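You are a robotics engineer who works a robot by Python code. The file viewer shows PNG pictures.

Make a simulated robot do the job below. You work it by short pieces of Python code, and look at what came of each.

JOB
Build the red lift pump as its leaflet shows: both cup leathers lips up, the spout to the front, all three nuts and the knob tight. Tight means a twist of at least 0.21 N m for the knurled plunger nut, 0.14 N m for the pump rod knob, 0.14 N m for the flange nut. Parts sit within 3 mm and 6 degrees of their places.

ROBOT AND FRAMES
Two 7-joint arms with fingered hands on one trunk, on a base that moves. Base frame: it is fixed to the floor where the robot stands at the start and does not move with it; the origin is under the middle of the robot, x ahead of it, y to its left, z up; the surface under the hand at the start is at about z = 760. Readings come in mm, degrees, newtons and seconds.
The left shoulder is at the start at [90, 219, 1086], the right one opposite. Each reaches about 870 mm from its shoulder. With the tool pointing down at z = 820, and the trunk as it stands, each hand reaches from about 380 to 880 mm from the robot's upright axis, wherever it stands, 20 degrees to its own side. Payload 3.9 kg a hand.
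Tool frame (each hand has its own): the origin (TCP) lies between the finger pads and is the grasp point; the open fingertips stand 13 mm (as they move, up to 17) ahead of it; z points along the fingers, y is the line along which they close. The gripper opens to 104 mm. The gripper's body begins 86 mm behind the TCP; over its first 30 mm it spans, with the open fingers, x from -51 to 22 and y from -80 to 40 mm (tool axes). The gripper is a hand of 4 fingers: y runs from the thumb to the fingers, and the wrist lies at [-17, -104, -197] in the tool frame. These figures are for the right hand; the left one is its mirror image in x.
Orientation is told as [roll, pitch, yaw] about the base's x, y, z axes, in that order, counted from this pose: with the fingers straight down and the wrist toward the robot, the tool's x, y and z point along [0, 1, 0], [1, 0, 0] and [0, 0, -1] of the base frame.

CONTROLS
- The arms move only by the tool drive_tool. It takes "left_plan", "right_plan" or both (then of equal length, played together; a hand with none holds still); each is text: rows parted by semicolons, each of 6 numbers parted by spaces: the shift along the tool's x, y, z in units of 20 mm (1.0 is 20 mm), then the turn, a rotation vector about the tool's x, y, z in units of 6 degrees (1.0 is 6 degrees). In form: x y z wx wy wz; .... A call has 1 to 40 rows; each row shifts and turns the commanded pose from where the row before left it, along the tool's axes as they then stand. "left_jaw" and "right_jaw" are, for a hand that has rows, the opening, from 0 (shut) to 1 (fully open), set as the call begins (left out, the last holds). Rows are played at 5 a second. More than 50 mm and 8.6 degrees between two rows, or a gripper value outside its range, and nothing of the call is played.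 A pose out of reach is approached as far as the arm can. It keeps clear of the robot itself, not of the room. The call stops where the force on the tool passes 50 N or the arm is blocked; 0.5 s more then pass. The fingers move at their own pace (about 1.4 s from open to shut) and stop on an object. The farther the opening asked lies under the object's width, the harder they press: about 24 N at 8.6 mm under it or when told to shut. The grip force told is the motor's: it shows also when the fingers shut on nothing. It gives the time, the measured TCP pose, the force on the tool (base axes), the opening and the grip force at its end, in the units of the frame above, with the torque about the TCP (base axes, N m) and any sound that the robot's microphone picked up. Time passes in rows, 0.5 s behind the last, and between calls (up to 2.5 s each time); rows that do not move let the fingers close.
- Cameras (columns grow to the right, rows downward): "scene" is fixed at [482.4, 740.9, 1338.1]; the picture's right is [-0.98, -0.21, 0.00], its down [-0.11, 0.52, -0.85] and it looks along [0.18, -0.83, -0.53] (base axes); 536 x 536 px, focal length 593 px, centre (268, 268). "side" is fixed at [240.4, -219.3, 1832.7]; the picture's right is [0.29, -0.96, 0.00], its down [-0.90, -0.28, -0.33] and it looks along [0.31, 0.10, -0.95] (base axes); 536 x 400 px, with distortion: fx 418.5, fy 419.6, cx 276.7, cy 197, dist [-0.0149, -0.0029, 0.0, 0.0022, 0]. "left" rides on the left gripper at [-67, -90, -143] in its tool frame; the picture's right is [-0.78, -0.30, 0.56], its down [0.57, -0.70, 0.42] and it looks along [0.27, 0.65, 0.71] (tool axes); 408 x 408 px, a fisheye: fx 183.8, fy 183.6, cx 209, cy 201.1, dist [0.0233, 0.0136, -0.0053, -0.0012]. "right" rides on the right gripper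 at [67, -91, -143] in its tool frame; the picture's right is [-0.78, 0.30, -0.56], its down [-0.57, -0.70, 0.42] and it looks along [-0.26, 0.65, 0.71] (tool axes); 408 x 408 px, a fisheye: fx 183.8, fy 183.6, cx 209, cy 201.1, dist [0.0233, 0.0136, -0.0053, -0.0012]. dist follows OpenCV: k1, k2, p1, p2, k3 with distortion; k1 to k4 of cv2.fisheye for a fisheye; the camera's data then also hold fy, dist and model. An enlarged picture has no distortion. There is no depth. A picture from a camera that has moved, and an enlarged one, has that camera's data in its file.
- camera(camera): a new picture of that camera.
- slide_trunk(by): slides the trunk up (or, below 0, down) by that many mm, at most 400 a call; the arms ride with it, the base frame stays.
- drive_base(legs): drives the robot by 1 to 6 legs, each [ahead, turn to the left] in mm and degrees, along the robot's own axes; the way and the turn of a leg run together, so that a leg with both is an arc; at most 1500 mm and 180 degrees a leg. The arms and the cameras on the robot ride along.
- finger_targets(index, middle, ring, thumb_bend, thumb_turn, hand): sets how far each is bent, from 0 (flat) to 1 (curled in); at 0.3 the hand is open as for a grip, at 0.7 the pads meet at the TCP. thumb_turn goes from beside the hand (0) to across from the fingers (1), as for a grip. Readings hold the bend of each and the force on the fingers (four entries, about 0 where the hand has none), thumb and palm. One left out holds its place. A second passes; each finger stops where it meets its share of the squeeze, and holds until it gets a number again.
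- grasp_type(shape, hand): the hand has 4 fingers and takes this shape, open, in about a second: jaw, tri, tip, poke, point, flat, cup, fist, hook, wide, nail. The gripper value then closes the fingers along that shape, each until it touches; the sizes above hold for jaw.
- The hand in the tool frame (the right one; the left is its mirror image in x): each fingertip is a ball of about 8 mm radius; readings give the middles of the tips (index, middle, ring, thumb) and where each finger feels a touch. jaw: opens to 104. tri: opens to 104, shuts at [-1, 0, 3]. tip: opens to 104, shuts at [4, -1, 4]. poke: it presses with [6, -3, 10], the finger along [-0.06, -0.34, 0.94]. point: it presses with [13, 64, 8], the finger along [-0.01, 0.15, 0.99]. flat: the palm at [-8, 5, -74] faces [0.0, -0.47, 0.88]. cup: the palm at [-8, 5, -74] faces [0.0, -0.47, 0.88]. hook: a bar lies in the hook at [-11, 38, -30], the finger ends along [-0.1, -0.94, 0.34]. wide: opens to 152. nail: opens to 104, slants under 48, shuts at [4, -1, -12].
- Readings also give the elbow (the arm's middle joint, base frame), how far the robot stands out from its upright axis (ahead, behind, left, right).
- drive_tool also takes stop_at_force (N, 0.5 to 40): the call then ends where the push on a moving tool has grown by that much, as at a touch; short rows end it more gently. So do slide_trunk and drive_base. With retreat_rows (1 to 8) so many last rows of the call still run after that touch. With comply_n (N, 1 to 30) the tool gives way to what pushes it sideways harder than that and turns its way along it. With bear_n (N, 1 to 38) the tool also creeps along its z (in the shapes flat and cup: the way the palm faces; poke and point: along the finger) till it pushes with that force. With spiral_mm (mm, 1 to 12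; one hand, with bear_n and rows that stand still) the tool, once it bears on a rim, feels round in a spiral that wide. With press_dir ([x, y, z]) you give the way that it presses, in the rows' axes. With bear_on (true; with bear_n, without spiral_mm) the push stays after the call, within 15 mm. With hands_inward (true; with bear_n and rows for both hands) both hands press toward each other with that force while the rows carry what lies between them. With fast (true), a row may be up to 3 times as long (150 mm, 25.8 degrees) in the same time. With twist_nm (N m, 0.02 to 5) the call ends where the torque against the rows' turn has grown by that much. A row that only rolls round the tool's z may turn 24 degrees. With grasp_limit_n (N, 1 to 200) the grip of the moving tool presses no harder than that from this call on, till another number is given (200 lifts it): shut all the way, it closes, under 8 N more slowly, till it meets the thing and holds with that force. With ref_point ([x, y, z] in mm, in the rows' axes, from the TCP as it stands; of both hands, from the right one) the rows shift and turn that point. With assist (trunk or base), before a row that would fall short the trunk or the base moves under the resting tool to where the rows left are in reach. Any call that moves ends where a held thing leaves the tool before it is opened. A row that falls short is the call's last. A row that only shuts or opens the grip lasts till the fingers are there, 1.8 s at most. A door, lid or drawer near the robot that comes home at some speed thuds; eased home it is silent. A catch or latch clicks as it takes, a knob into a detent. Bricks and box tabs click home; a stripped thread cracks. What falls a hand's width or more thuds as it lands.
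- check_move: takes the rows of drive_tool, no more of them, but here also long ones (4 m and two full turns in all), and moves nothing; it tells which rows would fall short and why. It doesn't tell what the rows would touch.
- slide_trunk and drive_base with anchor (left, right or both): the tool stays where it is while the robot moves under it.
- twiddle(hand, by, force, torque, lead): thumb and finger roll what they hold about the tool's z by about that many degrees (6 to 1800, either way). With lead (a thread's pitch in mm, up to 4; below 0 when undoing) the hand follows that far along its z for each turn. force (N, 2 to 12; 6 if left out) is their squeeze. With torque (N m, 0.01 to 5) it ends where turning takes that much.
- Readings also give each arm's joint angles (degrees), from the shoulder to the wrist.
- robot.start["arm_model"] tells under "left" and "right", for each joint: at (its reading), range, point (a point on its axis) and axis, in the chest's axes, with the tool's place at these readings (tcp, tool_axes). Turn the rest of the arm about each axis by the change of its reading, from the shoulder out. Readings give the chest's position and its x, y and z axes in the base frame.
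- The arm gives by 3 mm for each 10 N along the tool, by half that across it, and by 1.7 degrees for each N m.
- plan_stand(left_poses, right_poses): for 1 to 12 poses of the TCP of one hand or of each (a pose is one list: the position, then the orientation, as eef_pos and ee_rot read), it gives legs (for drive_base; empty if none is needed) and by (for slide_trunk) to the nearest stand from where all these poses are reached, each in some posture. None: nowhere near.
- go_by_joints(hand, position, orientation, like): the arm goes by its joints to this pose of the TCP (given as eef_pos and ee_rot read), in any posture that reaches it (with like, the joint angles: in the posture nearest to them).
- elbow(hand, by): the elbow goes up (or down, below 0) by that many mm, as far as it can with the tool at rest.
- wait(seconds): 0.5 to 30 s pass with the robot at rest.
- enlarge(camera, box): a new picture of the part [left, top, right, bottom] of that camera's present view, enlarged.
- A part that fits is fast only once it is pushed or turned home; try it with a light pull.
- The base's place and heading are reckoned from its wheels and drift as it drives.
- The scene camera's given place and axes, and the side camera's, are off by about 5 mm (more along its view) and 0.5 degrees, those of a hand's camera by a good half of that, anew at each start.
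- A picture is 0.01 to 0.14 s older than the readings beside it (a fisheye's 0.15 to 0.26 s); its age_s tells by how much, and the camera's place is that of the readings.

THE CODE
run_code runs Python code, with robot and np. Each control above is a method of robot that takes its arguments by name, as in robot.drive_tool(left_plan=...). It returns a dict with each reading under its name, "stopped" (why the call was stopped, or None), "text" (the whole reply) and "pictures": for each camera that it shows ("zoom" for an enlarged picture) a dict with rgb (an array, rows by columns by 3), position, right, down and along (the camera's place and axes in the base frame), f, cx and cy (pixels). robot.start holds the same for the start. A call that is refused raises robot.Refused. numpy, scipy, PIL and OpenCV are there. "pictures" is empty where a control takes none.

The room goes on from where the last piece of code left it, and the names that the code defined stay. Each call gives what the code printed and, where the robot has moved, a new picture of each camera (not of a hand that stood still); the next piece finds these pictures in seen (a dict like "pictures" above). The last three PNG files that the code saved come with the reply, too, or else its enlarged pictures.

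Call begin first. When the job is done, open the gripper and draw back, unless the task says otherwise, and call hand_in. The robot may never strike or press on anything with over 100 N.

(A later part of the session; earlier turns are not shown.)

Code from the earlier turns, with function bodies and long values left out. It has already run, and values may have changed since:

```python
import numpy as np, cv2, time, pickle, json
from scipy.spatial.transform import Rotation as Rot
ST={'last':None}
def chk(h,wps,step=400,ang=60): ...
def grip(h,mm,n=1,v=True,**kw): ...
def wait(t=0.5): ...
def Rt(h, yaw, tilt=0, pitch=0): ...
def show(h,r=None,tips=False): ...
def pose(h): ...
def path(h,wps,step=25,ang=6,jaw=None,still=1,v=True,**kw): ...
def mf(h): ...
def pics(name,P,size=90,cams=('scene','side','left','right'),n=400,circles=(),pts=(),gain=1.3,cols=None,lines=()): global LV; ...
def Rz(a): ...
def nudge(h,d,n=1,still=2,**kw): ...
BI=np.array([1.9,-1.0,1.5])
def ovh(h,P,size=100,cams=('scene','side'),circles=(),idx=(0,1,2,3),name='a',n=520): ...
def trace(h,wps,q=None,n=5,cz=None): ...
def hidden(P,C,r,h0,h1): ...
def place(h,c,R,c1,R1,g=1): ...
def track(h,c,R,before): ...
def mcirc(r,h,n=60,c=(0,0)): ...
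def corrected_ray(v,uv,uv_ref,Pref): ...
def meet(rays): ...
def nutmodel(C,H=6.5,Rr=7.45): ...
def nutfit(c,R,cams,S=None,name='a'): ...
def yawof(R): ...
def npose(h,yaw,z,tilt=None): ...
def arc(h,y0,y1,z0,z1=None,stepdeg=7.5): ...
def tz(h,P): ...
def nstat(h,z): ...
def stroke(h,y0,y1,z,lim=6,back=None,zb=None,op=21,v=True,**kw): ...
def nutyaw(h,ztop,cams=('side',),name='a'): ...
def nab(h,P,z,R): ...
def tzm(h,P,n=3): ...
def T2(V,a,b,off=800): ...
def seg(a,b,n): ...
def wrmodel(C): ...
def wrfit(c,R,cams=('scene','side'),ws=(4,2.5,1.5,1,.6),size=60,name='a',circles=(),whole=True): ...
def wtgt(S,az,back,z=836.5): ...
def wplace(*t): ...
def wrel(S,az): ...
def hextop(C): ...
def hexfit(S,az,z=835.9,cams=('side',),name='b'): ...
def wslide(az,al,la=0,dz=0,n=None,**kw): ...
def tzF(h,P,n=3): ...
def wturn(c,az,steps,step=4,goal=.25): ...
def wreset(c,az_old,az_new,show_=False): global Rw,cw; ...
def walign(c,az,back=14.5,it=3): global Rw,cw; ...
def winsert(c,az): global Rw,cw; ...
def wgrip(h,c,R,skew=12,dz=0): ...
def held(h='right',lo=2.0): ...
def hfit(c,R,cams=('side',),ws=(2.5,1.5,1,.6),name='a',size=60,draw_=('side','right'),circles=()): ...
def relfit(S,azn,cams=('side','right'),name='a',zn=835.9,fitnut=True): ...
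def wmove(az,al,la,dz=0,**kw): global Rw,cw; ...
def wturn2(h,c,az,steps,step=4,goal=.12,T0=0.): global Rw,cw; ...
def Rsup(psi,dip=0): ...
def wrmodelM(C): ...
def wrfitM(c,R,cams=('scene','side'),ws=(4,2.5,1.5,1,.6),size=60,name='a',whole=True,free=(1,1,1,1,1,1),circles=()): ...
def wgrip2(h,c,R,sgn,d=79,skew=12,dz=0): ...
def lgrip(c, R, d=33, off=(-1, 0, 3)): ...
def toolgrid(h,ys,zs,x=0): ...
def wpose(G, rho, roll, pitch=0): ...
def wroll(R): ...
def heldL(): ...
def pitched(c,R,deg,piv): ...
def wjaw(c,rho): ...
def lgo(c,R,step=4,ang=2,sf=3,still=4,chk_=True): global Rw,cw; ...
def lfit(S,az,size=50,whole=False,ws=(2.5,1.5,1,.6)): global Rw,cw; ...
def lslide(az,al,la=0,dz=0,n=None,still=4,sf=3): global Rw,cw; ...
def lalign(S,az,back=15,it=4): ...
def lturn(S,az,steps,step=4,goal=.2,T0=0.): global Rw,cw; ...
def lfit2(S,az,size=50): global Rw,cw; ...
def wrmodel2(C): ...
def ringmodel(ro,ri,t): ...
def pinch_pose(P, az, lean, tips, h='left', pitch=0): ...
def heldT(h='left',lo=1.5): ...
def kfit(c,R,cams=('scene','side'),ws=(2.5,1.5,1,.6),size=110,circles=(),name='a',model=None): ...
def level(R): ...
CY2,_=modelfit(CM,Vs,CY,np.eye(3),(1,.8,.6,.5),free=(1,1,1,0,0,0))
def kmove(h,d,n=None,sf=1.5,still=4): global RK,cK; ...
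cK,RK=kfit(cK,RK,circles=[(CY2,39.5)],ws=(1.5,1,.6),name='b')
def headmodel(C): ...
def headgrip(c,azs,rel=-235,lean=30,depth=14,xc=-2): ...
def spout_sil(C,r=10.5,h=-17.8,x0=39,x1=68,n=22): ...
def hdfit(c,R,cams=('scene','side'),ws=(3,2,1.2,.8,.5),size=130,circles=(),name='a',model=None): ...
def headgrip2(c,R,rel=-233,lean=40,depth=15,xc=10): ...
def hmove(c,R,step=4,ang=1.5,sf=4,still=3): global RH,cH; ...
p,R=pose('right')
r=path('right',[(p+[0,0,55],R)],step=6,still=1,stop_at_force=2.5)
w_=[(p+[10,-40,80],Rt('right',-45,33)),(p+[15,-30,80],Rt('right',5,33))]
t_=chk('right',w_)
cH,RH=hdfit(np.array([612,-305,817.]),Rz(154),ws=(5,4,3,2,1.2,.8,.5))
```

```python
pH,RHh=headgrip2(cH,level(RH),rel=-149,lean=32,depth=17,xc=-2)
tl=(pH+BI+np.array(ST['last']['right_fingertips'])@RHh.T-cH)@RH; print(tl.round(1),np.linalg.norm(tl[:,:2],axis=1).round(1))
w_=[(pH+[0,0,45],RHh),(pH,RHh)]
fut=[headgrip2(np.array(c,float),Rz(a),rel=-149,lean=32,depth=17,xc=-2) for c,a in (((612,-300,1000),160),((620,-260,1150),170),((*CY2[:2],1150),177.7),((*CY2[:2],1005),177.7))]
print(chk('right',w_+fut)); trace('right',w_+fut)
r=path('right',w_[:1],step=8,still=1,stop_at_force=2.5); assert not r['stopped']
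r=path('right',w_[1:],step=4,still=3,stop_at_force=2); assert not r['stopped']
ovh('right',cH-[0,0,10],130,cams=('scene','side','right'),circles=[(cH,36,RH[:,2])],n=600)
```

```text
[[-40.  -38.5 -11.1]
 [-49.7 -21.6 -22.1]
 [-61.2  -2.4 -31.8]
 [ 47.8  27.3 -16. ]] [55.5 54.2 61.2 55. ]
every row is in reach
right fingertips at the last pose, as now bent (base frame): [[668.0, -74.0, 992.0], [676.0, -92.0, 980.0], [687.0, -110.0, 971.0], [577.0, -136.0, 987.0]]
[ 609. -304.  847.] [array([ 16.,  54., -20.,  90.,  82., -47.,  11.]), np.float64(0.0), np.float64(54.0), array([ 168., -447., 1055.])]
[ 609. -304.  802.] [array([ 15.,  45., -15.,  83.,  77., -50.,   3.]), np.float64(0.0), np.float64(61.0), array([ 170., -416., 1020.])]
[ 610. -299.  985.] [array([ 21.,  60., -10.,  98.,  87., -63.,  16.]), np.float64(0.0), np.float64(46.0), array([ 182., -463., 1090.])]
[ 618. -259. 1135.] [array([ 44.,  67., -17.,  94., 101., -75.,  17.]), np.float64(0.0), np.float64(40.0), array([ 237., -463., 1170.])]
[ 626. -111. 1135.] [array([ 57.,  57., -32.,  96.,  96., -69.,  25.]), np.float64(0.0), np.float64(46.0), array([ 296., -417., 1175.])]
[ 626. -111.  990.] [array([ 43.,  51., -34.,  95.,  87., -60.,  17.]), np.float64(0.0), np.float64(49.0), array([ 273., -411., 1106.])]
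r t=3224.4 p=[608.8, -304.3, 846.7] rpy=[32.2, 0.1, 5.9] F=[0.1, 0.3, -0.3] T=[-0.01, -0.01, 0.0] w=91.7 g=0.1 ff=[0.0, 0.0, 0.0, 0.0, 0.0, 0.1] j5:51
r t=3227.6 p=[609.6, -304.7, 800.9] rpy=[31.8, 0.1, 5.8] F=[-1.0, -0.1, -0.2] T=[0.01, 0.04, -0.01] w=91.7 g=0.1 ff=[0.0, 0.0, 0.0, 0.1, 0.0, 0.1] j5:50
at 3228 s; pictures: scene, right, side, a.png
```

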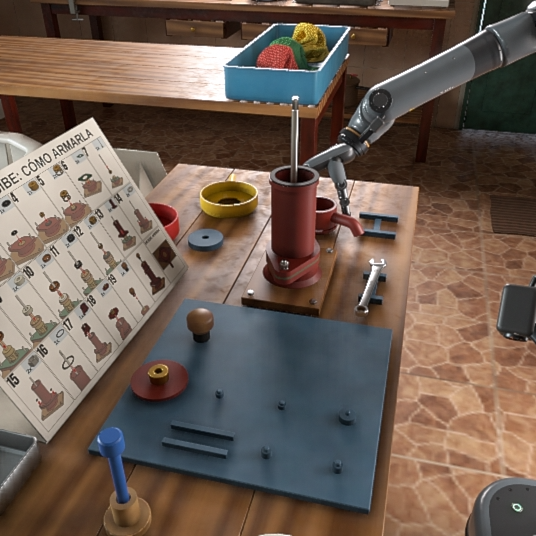

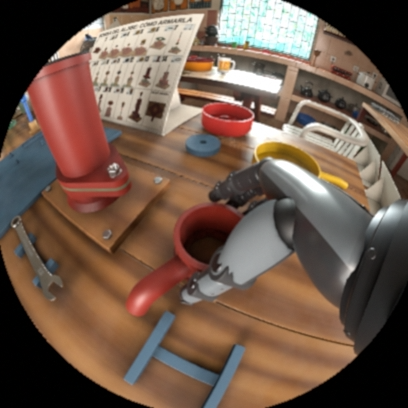

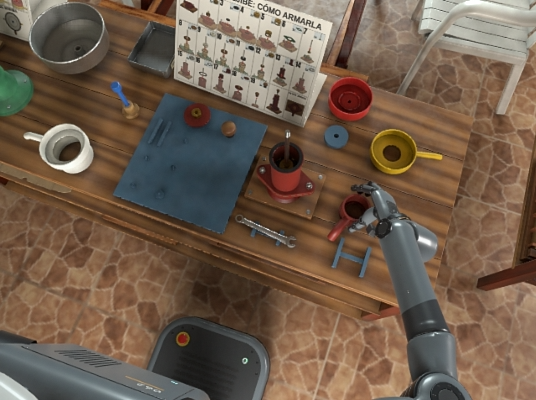

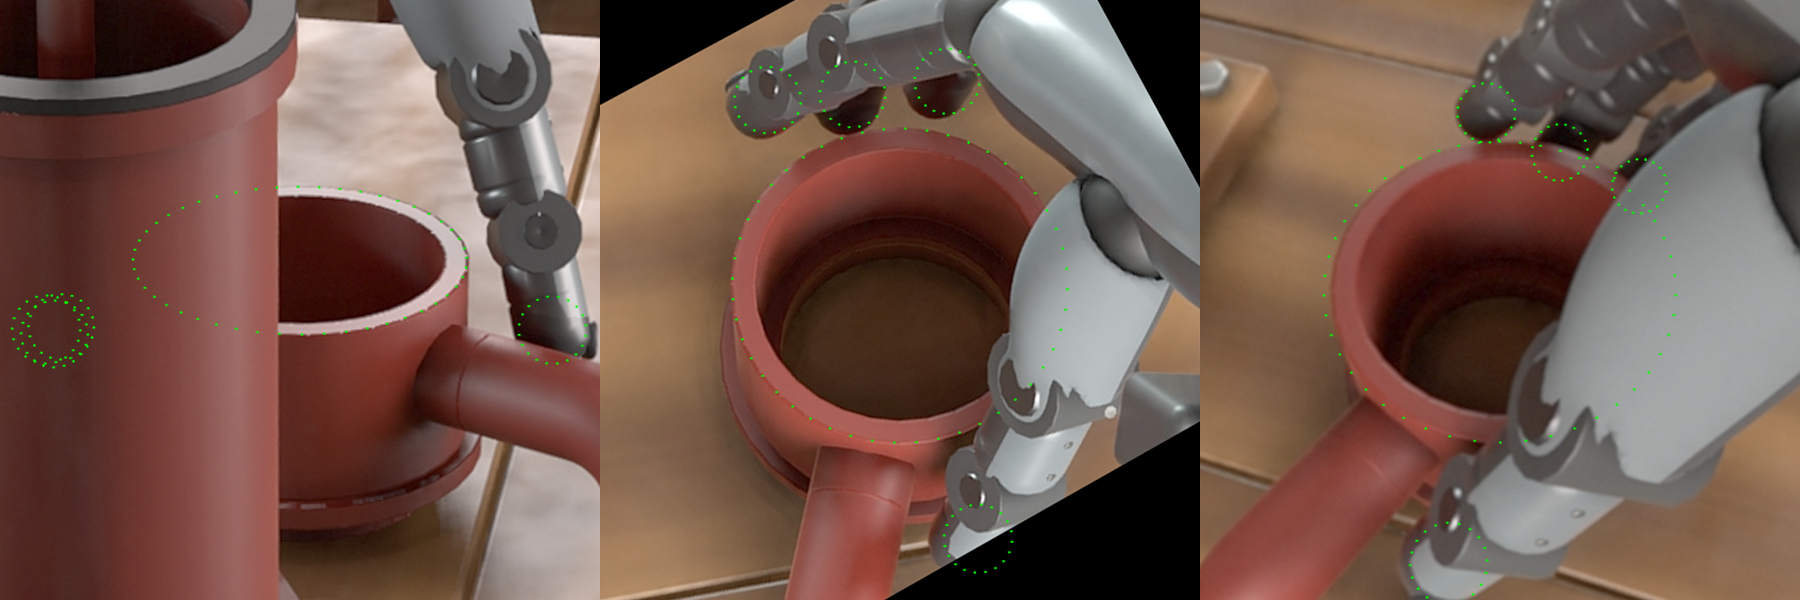

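```python
p,R=pose('right'); c0=np.r_[cH[:2],p[2]]
path('right',[(c0+Rz(2)@(p-c0)+[0,-2,0],Rz(2)@R)],step=2,still=2,v=False)
grip('right',78,n=1,v=False); grip('right',0,n=6,grasp_limit_n=28); print(ST['last']['right_touch'])
cH,RH=hdfit(cH,RH)
bf=pose('right'); r=nudge('right',(0,0,22),n=8,still=3); show('right',tips=True); print(ST['last']['right_touch'],mf('right'))
c_,R_=track('right',cH,RH,bf)
Q=Rot.from_rotvec(np.radians([-3,-1,0])).as_matrix()
cH,RH=hdfit(c_-[0,0,1.5],Q@R_,ws=(5,4,3,2,1.2,.8,.5))
wait(4); cH,RH=hdfit(cH,RH); show('right')
```

```text
r t=3231.6 p=[607.7, -306.2, 801.2] rpy=[31.7, 0.2, 7.8] F=[-1.7, 0.5, 0.0] T=[0.0, 0.08, 0.01] w=64.3 g=23.6 ff=[12.2, 8.5, 0.0, 0.0, 22.2, 0.1] j5:48
   tips=[[11.8, 41.1, 3.9], [-10.3, 43.0, 4.2], [-33.3, 36.1, -0.3], [0.2, -39.2, 2.8]] bend=[0.44, 0.43, 0.48, 0.47, 1.0]
[[8.6, 37.1, 1.4], [-10.4, 37.3, 3.8], None, [0.4, -33.6, 2.9]]
fit c [ 611.47 -305.82  816.91] tilt(dx,dy deg) [-0.18 -0.25] yaw 154.35 n 441 med 0.09
r t=3233.9 p=[610.5, -308.3, 823.0] rpy=[32.0, -0.1, 7.7] F=[-0.6, -0.4, -5.0] T=[-0.03, -0.11, 0.02] w=63.8 g=23.8 ff=[11.8, 8.1, 1.0, 0.0, 20.6, 0.0] j5:48
   tips=[[11.8, 41.1, 3.9], [-10.3, 43.0, 4.2], [-33.2, 35.0, 0.8], [1.4, -38.5, 1.9]] bend=[0.44, 0.43, 0.49, 0.48, 0.99]
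[[8.9, 37.4, 2.4], [-11.8, 38.2, 3.7], [-28.8, 29.5, 3.4], [0.5, -34.0, 3.5]] [0.42, -0.35, -4.74]
fit c [ 612.45 -305.64  838.27] tilt(dx,dy deg) [-0.96  0.45] yaw 153.69 n 436 med 0.09
fit c [ 612.54 -306.75  837.65] tilt(dx,dy deg) [-1.56  0.16] yaw 155.08 n 439 med 0.09
r t=3237.9 p=[610.4, -308.3, 822.8] rpy=[32.0, -0.1, 7.7] F=[0.0, -0.3, -4.5] T=[-0.07, -0.11, -0.04] w=61.0 g=23.4 ff=[11.6, 9.0, 1.6, 0.0, 21.7, 0.0] j5:48
at 3238 s; pictures: scene, right, side, a.png
```

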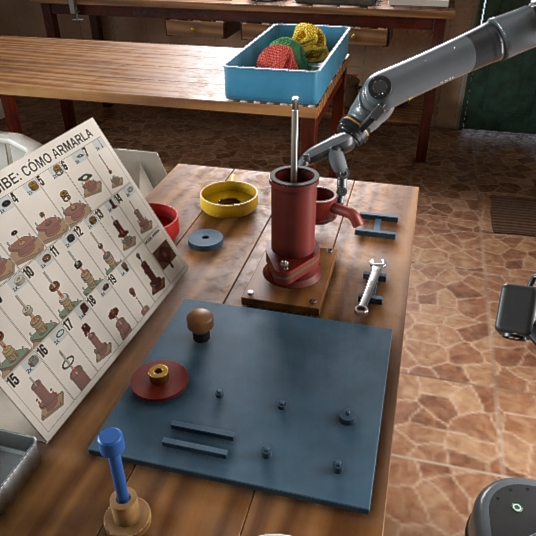

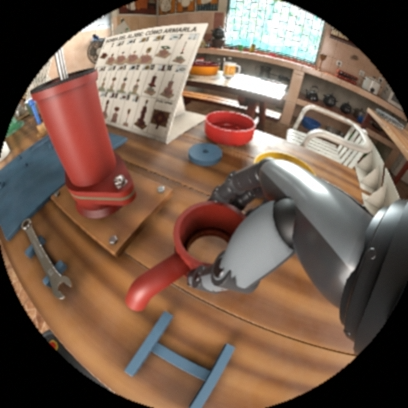

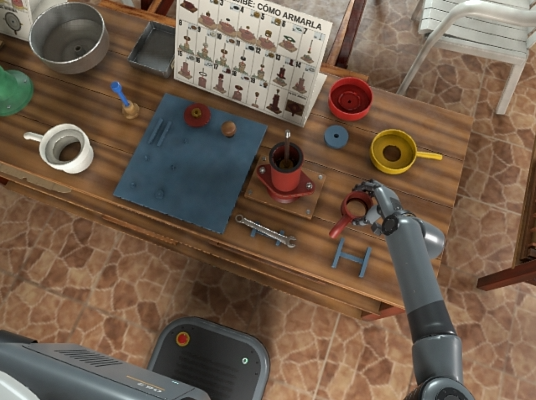

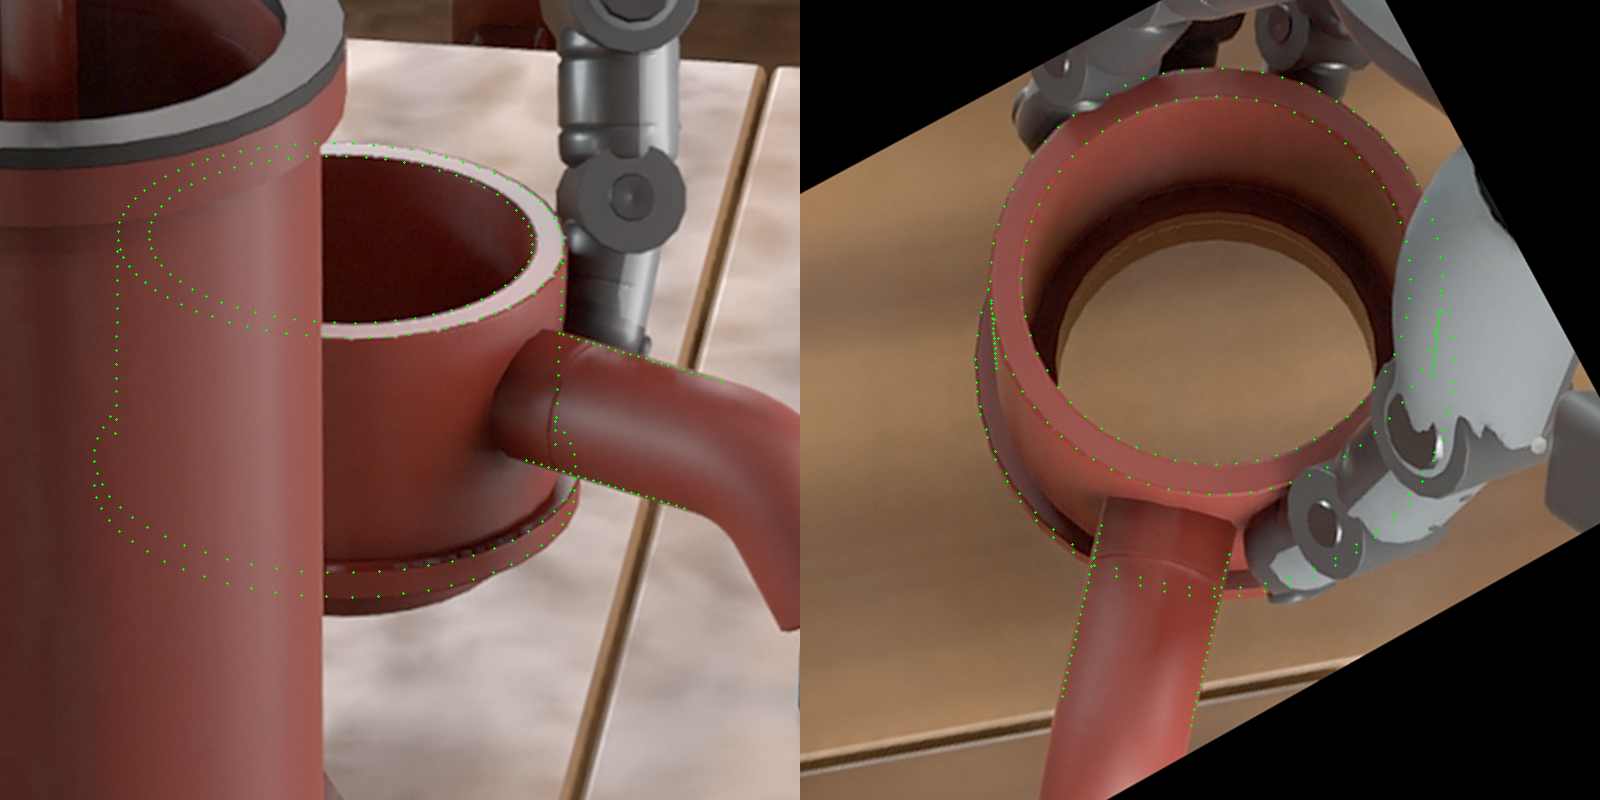

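```python
wait(4); c1,R1=hdfit(cH,RH); show('right',tips=True); print(ST['last']['right_touch'])
assert np.linalg.norm(c1-cH)<1.2 and np.degrees(np.arccos(R1[2,2]))<3
cH,RH=c1,R1
bf=pose('right')
w_=[place('right',cH,RH,c,Rz(a)) for c,a in (((612,-303,900),158),((618,-270,1050),168),((624,-215,1150),175),((*CY2[:2],1152),177.7))]
t_=chk('right',w_); assert 'every row' in t_,t_
r=path('right',w_[:3],step=12,ang=3,still=1); assert heldT('right',6) and not r['stopped']
c_,R_=hdfit(*track('right',cH,RH,bf),ws=(5,4,3,2,1.2,.8,.5)); cH,RH=c_,R_
```

```text
fit c [ 612.56 -306.12  838.1 ] tilt(dx,dy deg) [-1.04  0.71] yaw 154.06 n 437 med 0.09
r t=3241.9 p=[610.4, -308.3, 822.8] rpy=[32.0, -0.1, 7.7] F=[-0.8, -1.0, -5.5] T=[-0.03, -0.1, 0.01] w=59.9 g=24.4 ff=[12.3, 8.6, 1.0, 0.0, 21.8, 0.0] j5:48
   tips=[[11.1, 39.4, 3.7], [-10.3, 43.0, 4.2], [-32.7, 34.7, 0.1], [0.1, -39.4, 3.3]] bend=[0.45, 0.43, 0.49, 0.5, 0.99]
[[8.7, 36.9, 1.9], [-11.6, 38.1, 4.4], [-29.0, 31.1, 2.3], [0.0, -33.8, 2.9]]
r t=3248.4 p=[619.4, -217.6, 1135.3] rpy=[32.7, 0.9, 28.8] F=[0.9, 0.0, -5.7] T=[-0.02, -0.1, -0.02] w=59.7 g=23.9 ff=[11.8, 9.3, 1.3, 0.0, 21.7, 0.0] j5:42
fit c [ 623.7  -216.19 1149.08] tilt(dx,dy deg) [-0.52  0.04] yaw 175.21 n 493 med 0.11
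at 3248 s; pictures: scene, right, side, a.png
```

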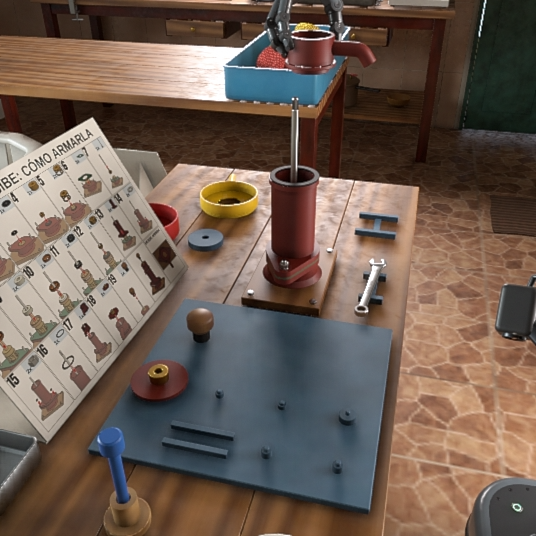

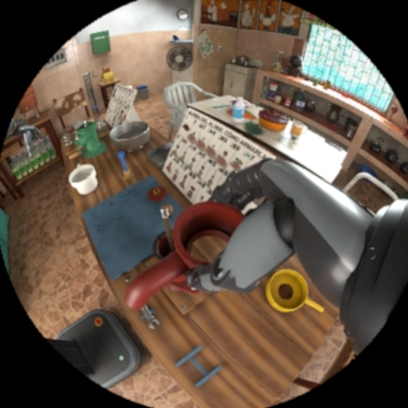

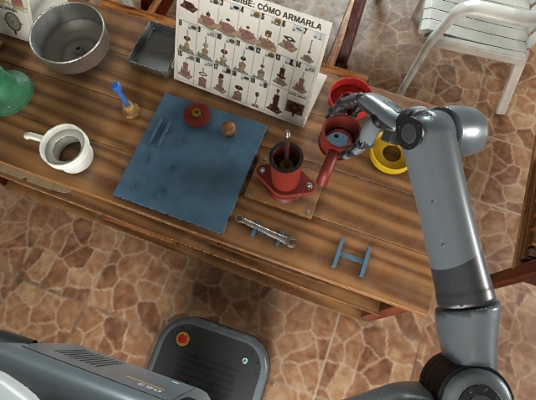

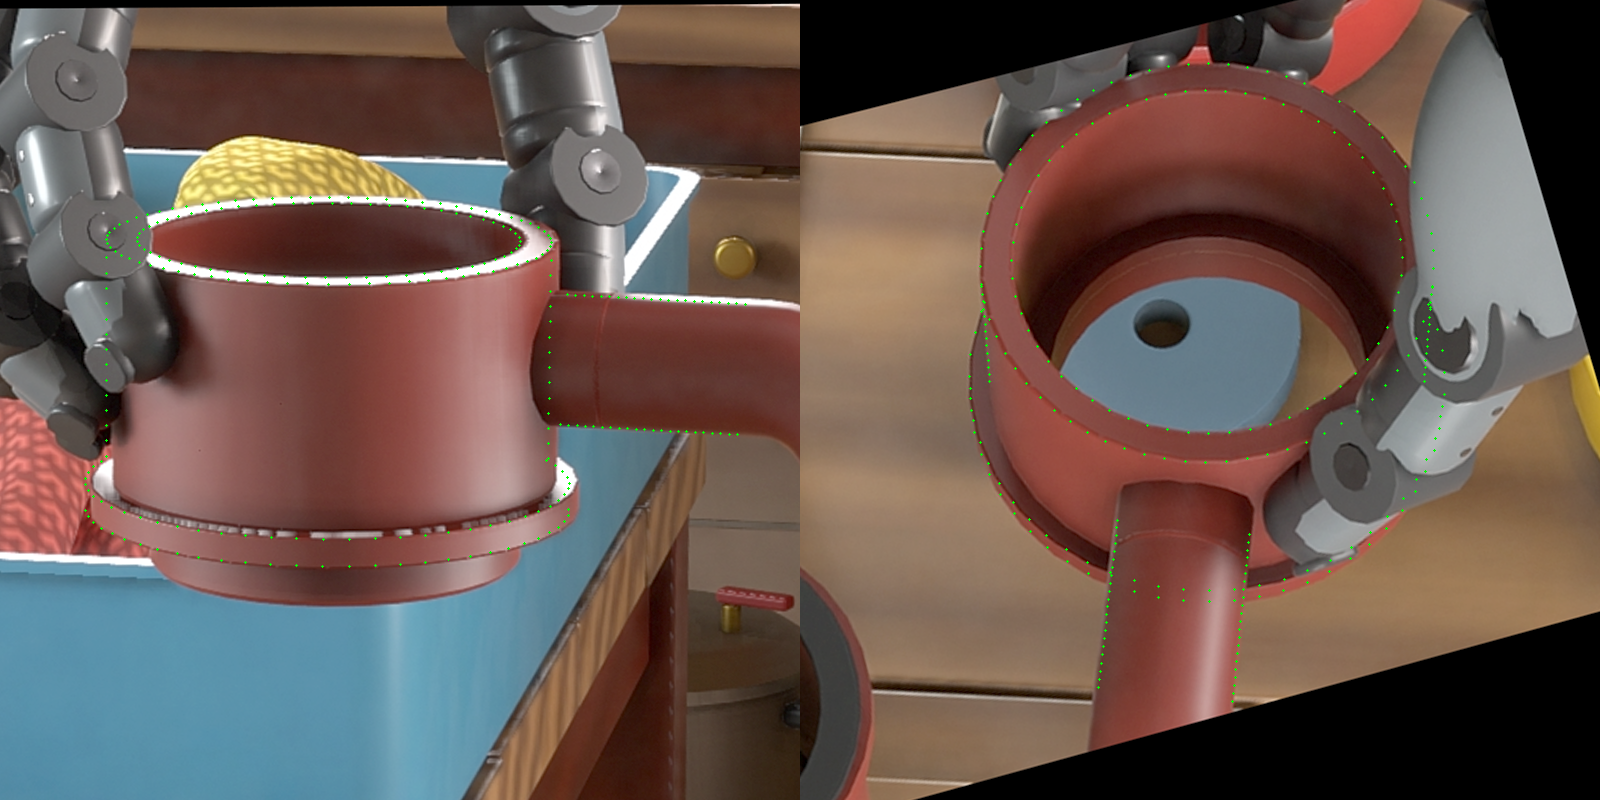

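```python
_hm0=headmodel
def headmodel(C):
    P,T=_hm0(C); P2,T2=mcirc(29.6,-52.8,70); k=(P2[:,:2]@C[:2]>0)&~hidden(P2,C,39.5,-44.6,-40); 
    return np.vstack([P,P2[k]]),np.vstack([T,T2[k]])
TG=(CY2[:2]+cK[:2])/2; print(TG)
hmove(np.r_[TG,1151],Rz(177.7),step=10,still=2); cH,RH=hdfit(cH,RH,name='b')
r=hmove(np.r_[TG,1022],Rz(177.7),step=5,sf=2.5); print(r['stopped'])
cH,RH=hdfit(cH,RH,circles=[(cK,38.7),(cK,31)]); print('spigot bottom',(cH+RH@[0,0,-52.8]).round(2)); show('right')
```

```text
[ 627.78 -111.29]
fit c [ 628.42 -111.04 1149.18] tilt(dx,dy deg) [0.12 0.62] yaw 177.47 n 503 med 0.12
None
fit c [ 628.44 -111.07 1022.99] tilt(dx,dy deg) [ 0.47 -0.13] yaw 177.16 n 506 med 0.1
spigot bottom [ 628.01 -110.95  970.19]
r t=3259.7 p=[624.9, -112.8, 1008.3] rpy=[33.4, 0.9, 31.5] F=[-0.9, -0.7, -5.1] T=[-0.01, -0.12, 0.0] w=60.6 g=24.1 ff=[11.2, 9.1, 2.0, 0.0, 21.2, 0.0] j4:51
at 3260 s; pictures: scene, right, side, b.png, a.png
```

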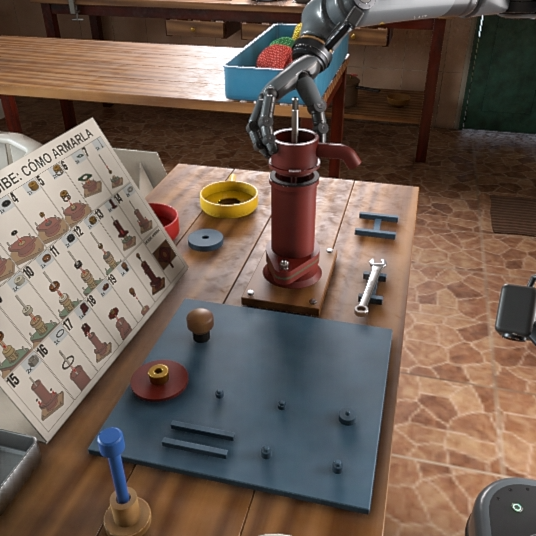

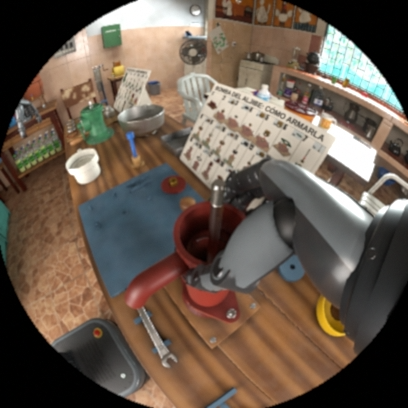

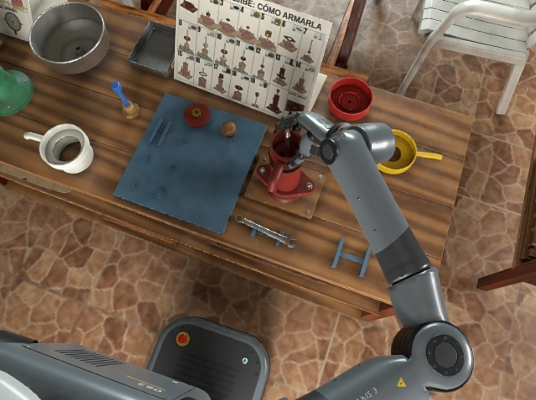

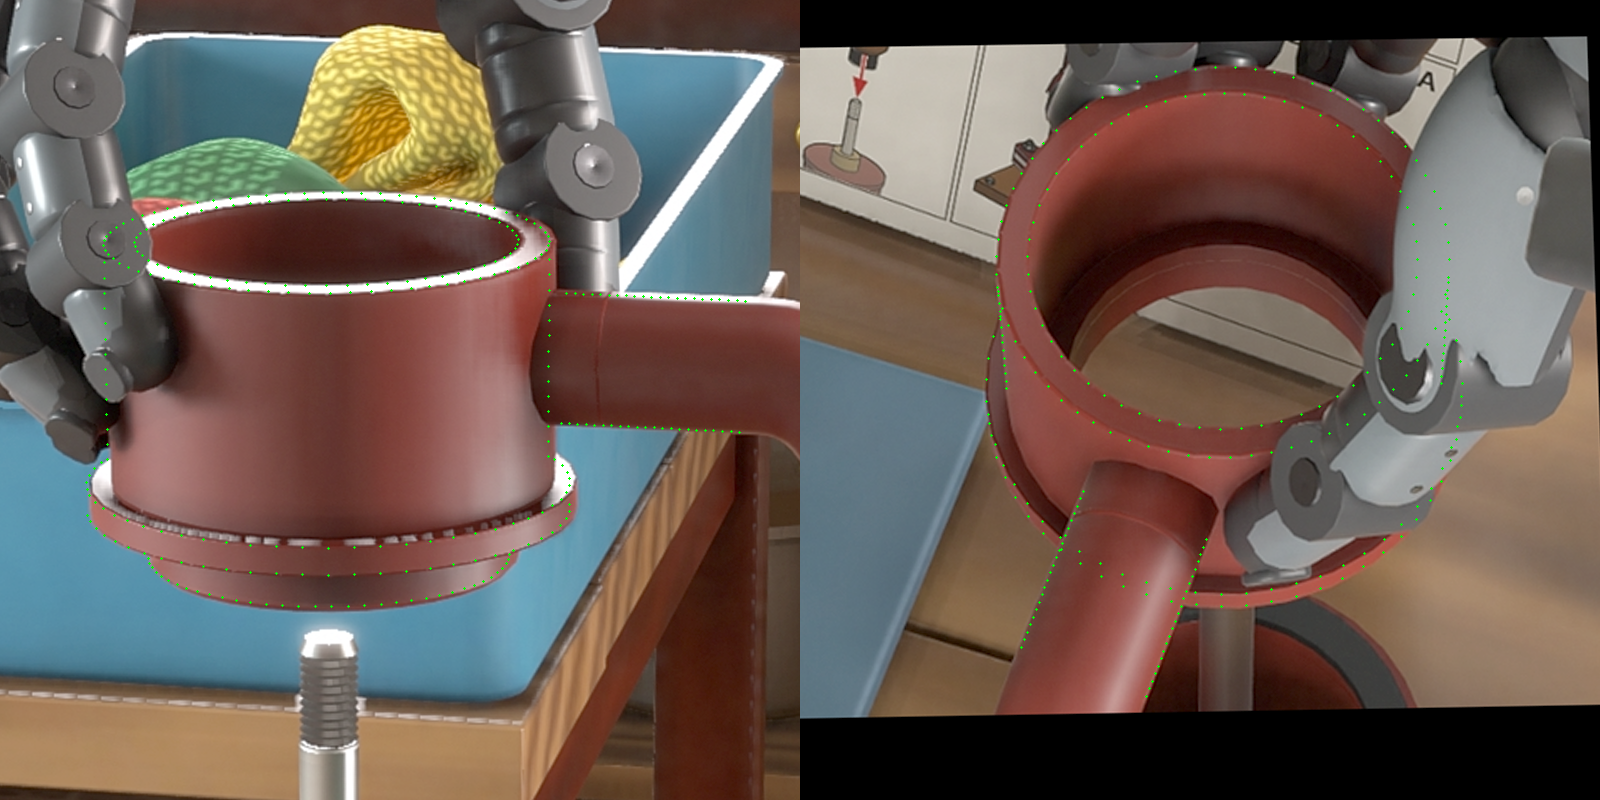

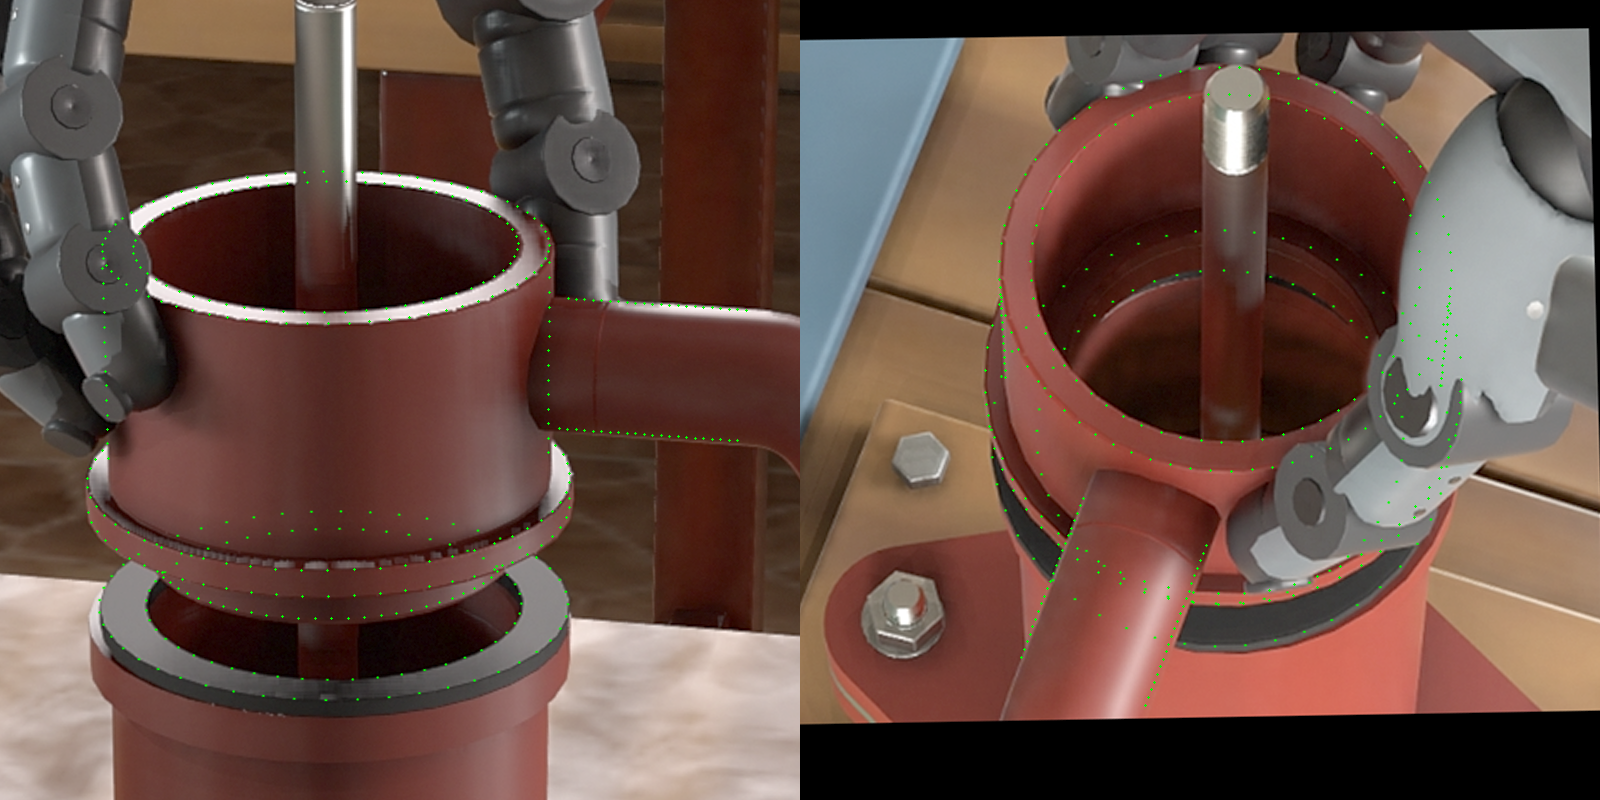

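```python
def hnudge(d,n=None,sf=2.5,still=3):
    global cH,RH
    bf=pose('right'); r=nudge('right',d,n=n or max(1,int(np.linalg.norm(d))),still=still,stop_at_force=sf); cH,RH=track('right',cH,RH,bf); return r
def sb(): return cH+RH@[0,0,-52.8]
r=hnudge(np.r_[TG,962.5]-sb()); cH,RH=hdfit(cH,RH,ws=(2,1.2,.8,.5),circles=[(cK,38.7)]); print(sb().round(2),r['stopped'])
d=TG-sb()[:2]
if np.linalg.norm(d)>.5:
    hnudge(np.r_[d,0]); cH,RH=hdfit(cH,RH,ws=(2,1.2,.8,.5),circles=[(cK,38.7)]); print(sb().round(2))
assert np.linalg.norm(TG-sb()[:2])<.8
r=hnudge((0,0,-12),n=12,sf=3,still=1); wait(.5); show('right'); print(mf('right'))
cH,RH=hdfit(cH,RH,ws=(2,1.2,.8,.5),circles=[(cK,38.7)]); print(sb().round(2))
```

```text
fit c [ 628.58 -111.39 1016.06] tilt(dx,dy deg) [ 0.62 -0.22] yaw 177.14 n 508 med 0.1
[ 628.01 -111.19  963.26] None
  >> stopped in row 6 (right hand): the force on the tool changed by as much as was asked; the commanded pose now lies on the row's line, as far along as the tool got
r t=3264.6 p=[627.3, -114.4, 1002.0] rpy=[33.0, 0.5, 31.4] F=[-1.4, 0.2, 3.9] T=[0.03, 0.26, 0.19] w=55.9 g=23.7 ff=[10.1, 2.7, 1.0, 0.0, 18.5, 0.1] j4:51
[0.27, -0.39, 4.04]
fit c [ 631.67 -113.47 1017.48] tilt(dx,dy deg) [ 0.92 -1.06] yaw 178.34 n 433 med 0.1
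[ 630.82 -112.49  964.69]
at 3266 s; pictures: scene, right, side, a.png
```

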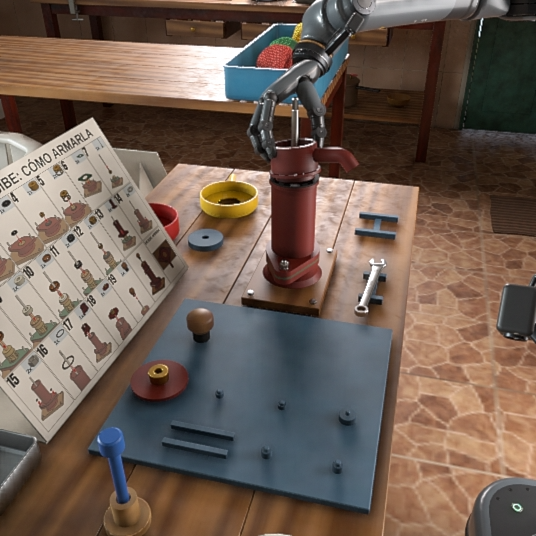

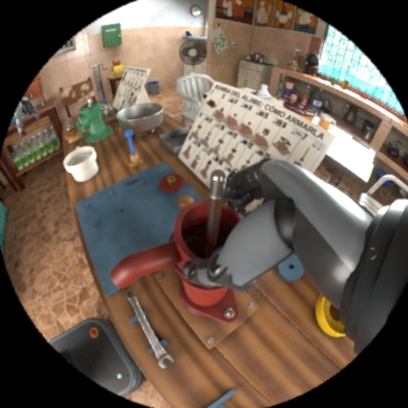

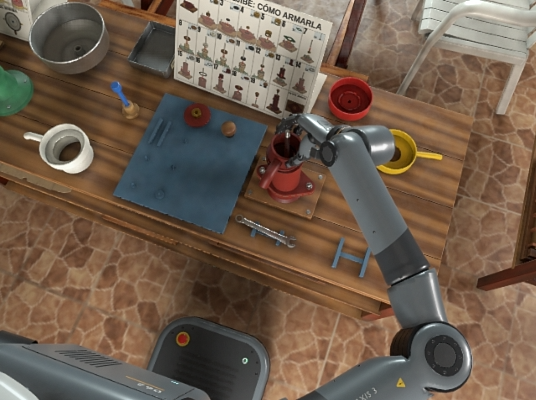

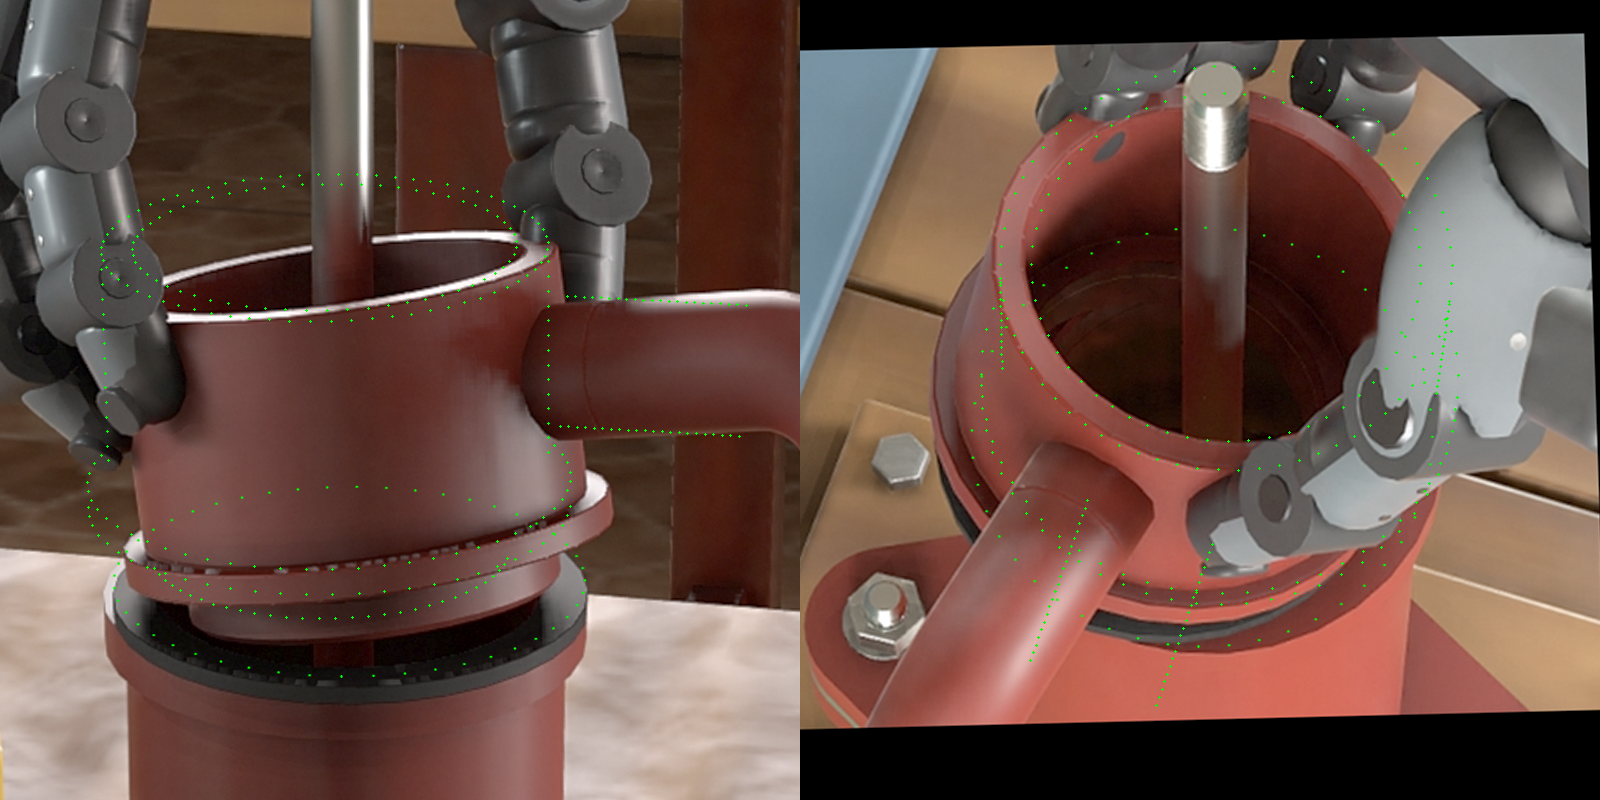

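```python
show('right',tips=True); print(ST['last']['right_touch'])
def tiltR(dx,dy,yaw):
    return Rot.align_vectors([[np.sin(np.radians(dx)),np.sin(np.radians(dy)),np.sqrt(1-np.sin(np.radians(dx))**2-np.sin(np.radians(dy))**2)]],[[0,0,1]])[0].as_matrix()@Rz(yaw)
c_,R_=hdfit(np.array([630,-113,1012.5]),tiltR(6,-11,168),ws=(5,4,3,2,1.2,.8,.5)); cH,RH=c_,R_; print(sb().round(2))
L2=pics('b',np.r_[CY2[:2],962],110,cams=('scene','side','right'),n=620,circles=[(CY2,39.5)])
```

```text
r t=3264.6 p=[627.3, -114.4, 1002.0] rpy=[33.0, 0.5, 31.4] F=[-1.4, 0.2, 3.9] T=[0.03, 0.26, 0.19] w=55.9 g=23.7 ff=[10.1, 2.7, 1.0, 0.0, 18.5, 0.1] j4:51
   tips=[[11.1, 41.6, 4.3], [-11.1, 41.7, 4.0], [-31.8, 28.1, 0.1], [6.5, -32.8, 3.2]] bend=[0.44, 0.44, 0.54, 0.57, 0.96]
[[10.3, 38.9, 3.7], [-11.0, 38.4, 4.4], [-27.8, 28.5, 8.3], [6.2, -31.3, 2.7]]
fit c [ 632.23 -111.63 1011.82] tilt(dx,dy deg) [ 7.88 -9.37] yaw 167.3 n 517 med 0.12
[ 624.97 -103.    960.24]
at 3269 s; pictures: a.png, b.png
```

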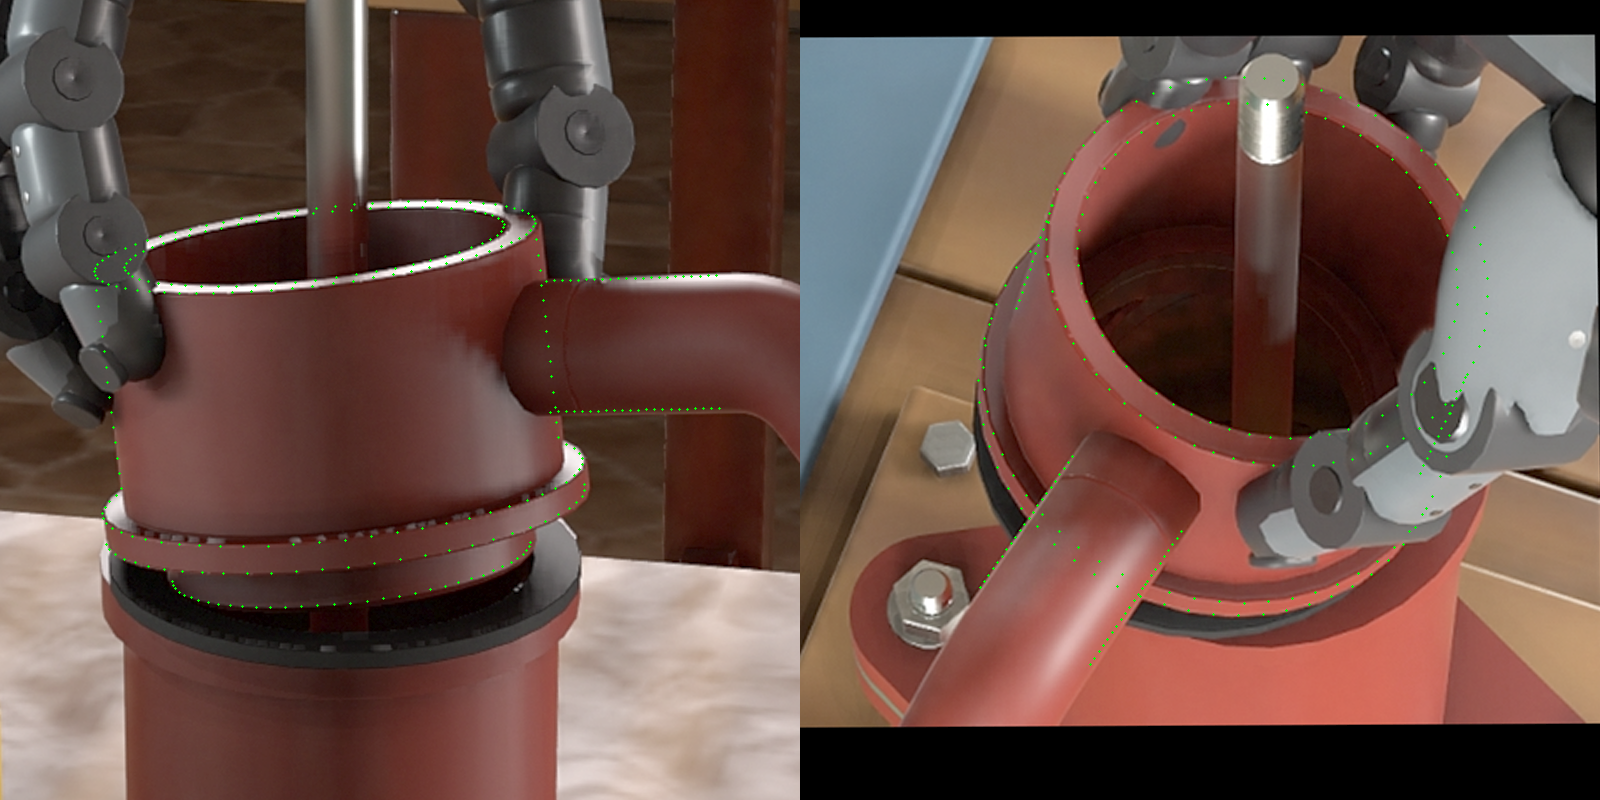

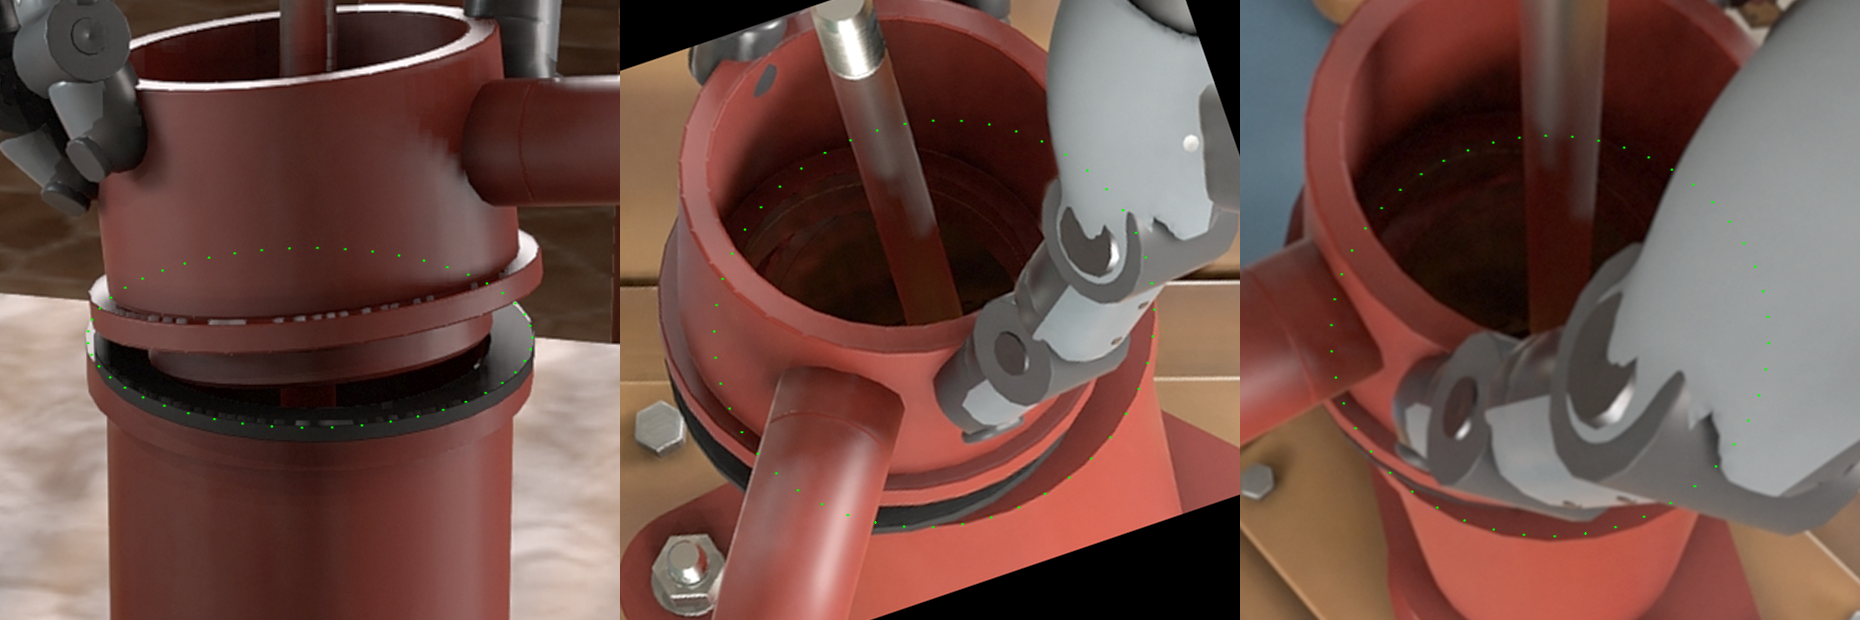

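```python
print(pose('right')); print(cH,RH,sb(),cK,CY2)
cH,RH=hdfit(cH,RH,name='a',size=130)
print(cH,RH[:,2],yawof(RH),sb())
pics('b',[628,-110,965],size=110,cams=('scene','side','right'),n=600)
```

```text
(array([ 626.7, -115. , 1002.5]), array([[-0.43,  0.85, -0.29],
       [ 0.72,  0.52,  0.46],
       [ 0.54, -0.01, -0.84]]))
[ 632.23 -111.63 1011.82] [[-0.96 -0.24  0.14]
 [ 0.22 -0.96 -0.16]
 [ 0.17 -0.13  0.98]] [ 624.97 -103.    960.24] [ 627.36 -110.7   960.39] [ 628.2  -111.87  957.26]
fit c [ 632.2  -111.71 1011.78] tilt(dx,dy deg) [ 7.89 -9.38] yaw 167.24 n 517 med 0.11
[ 632.2  -111.71 1011.78] [ 0.14 -0.16  0.98] 167.2395319392113 [ 624.92 -103.07  960.2 ]
at 3269 s; pictures: a.png, b.png
```

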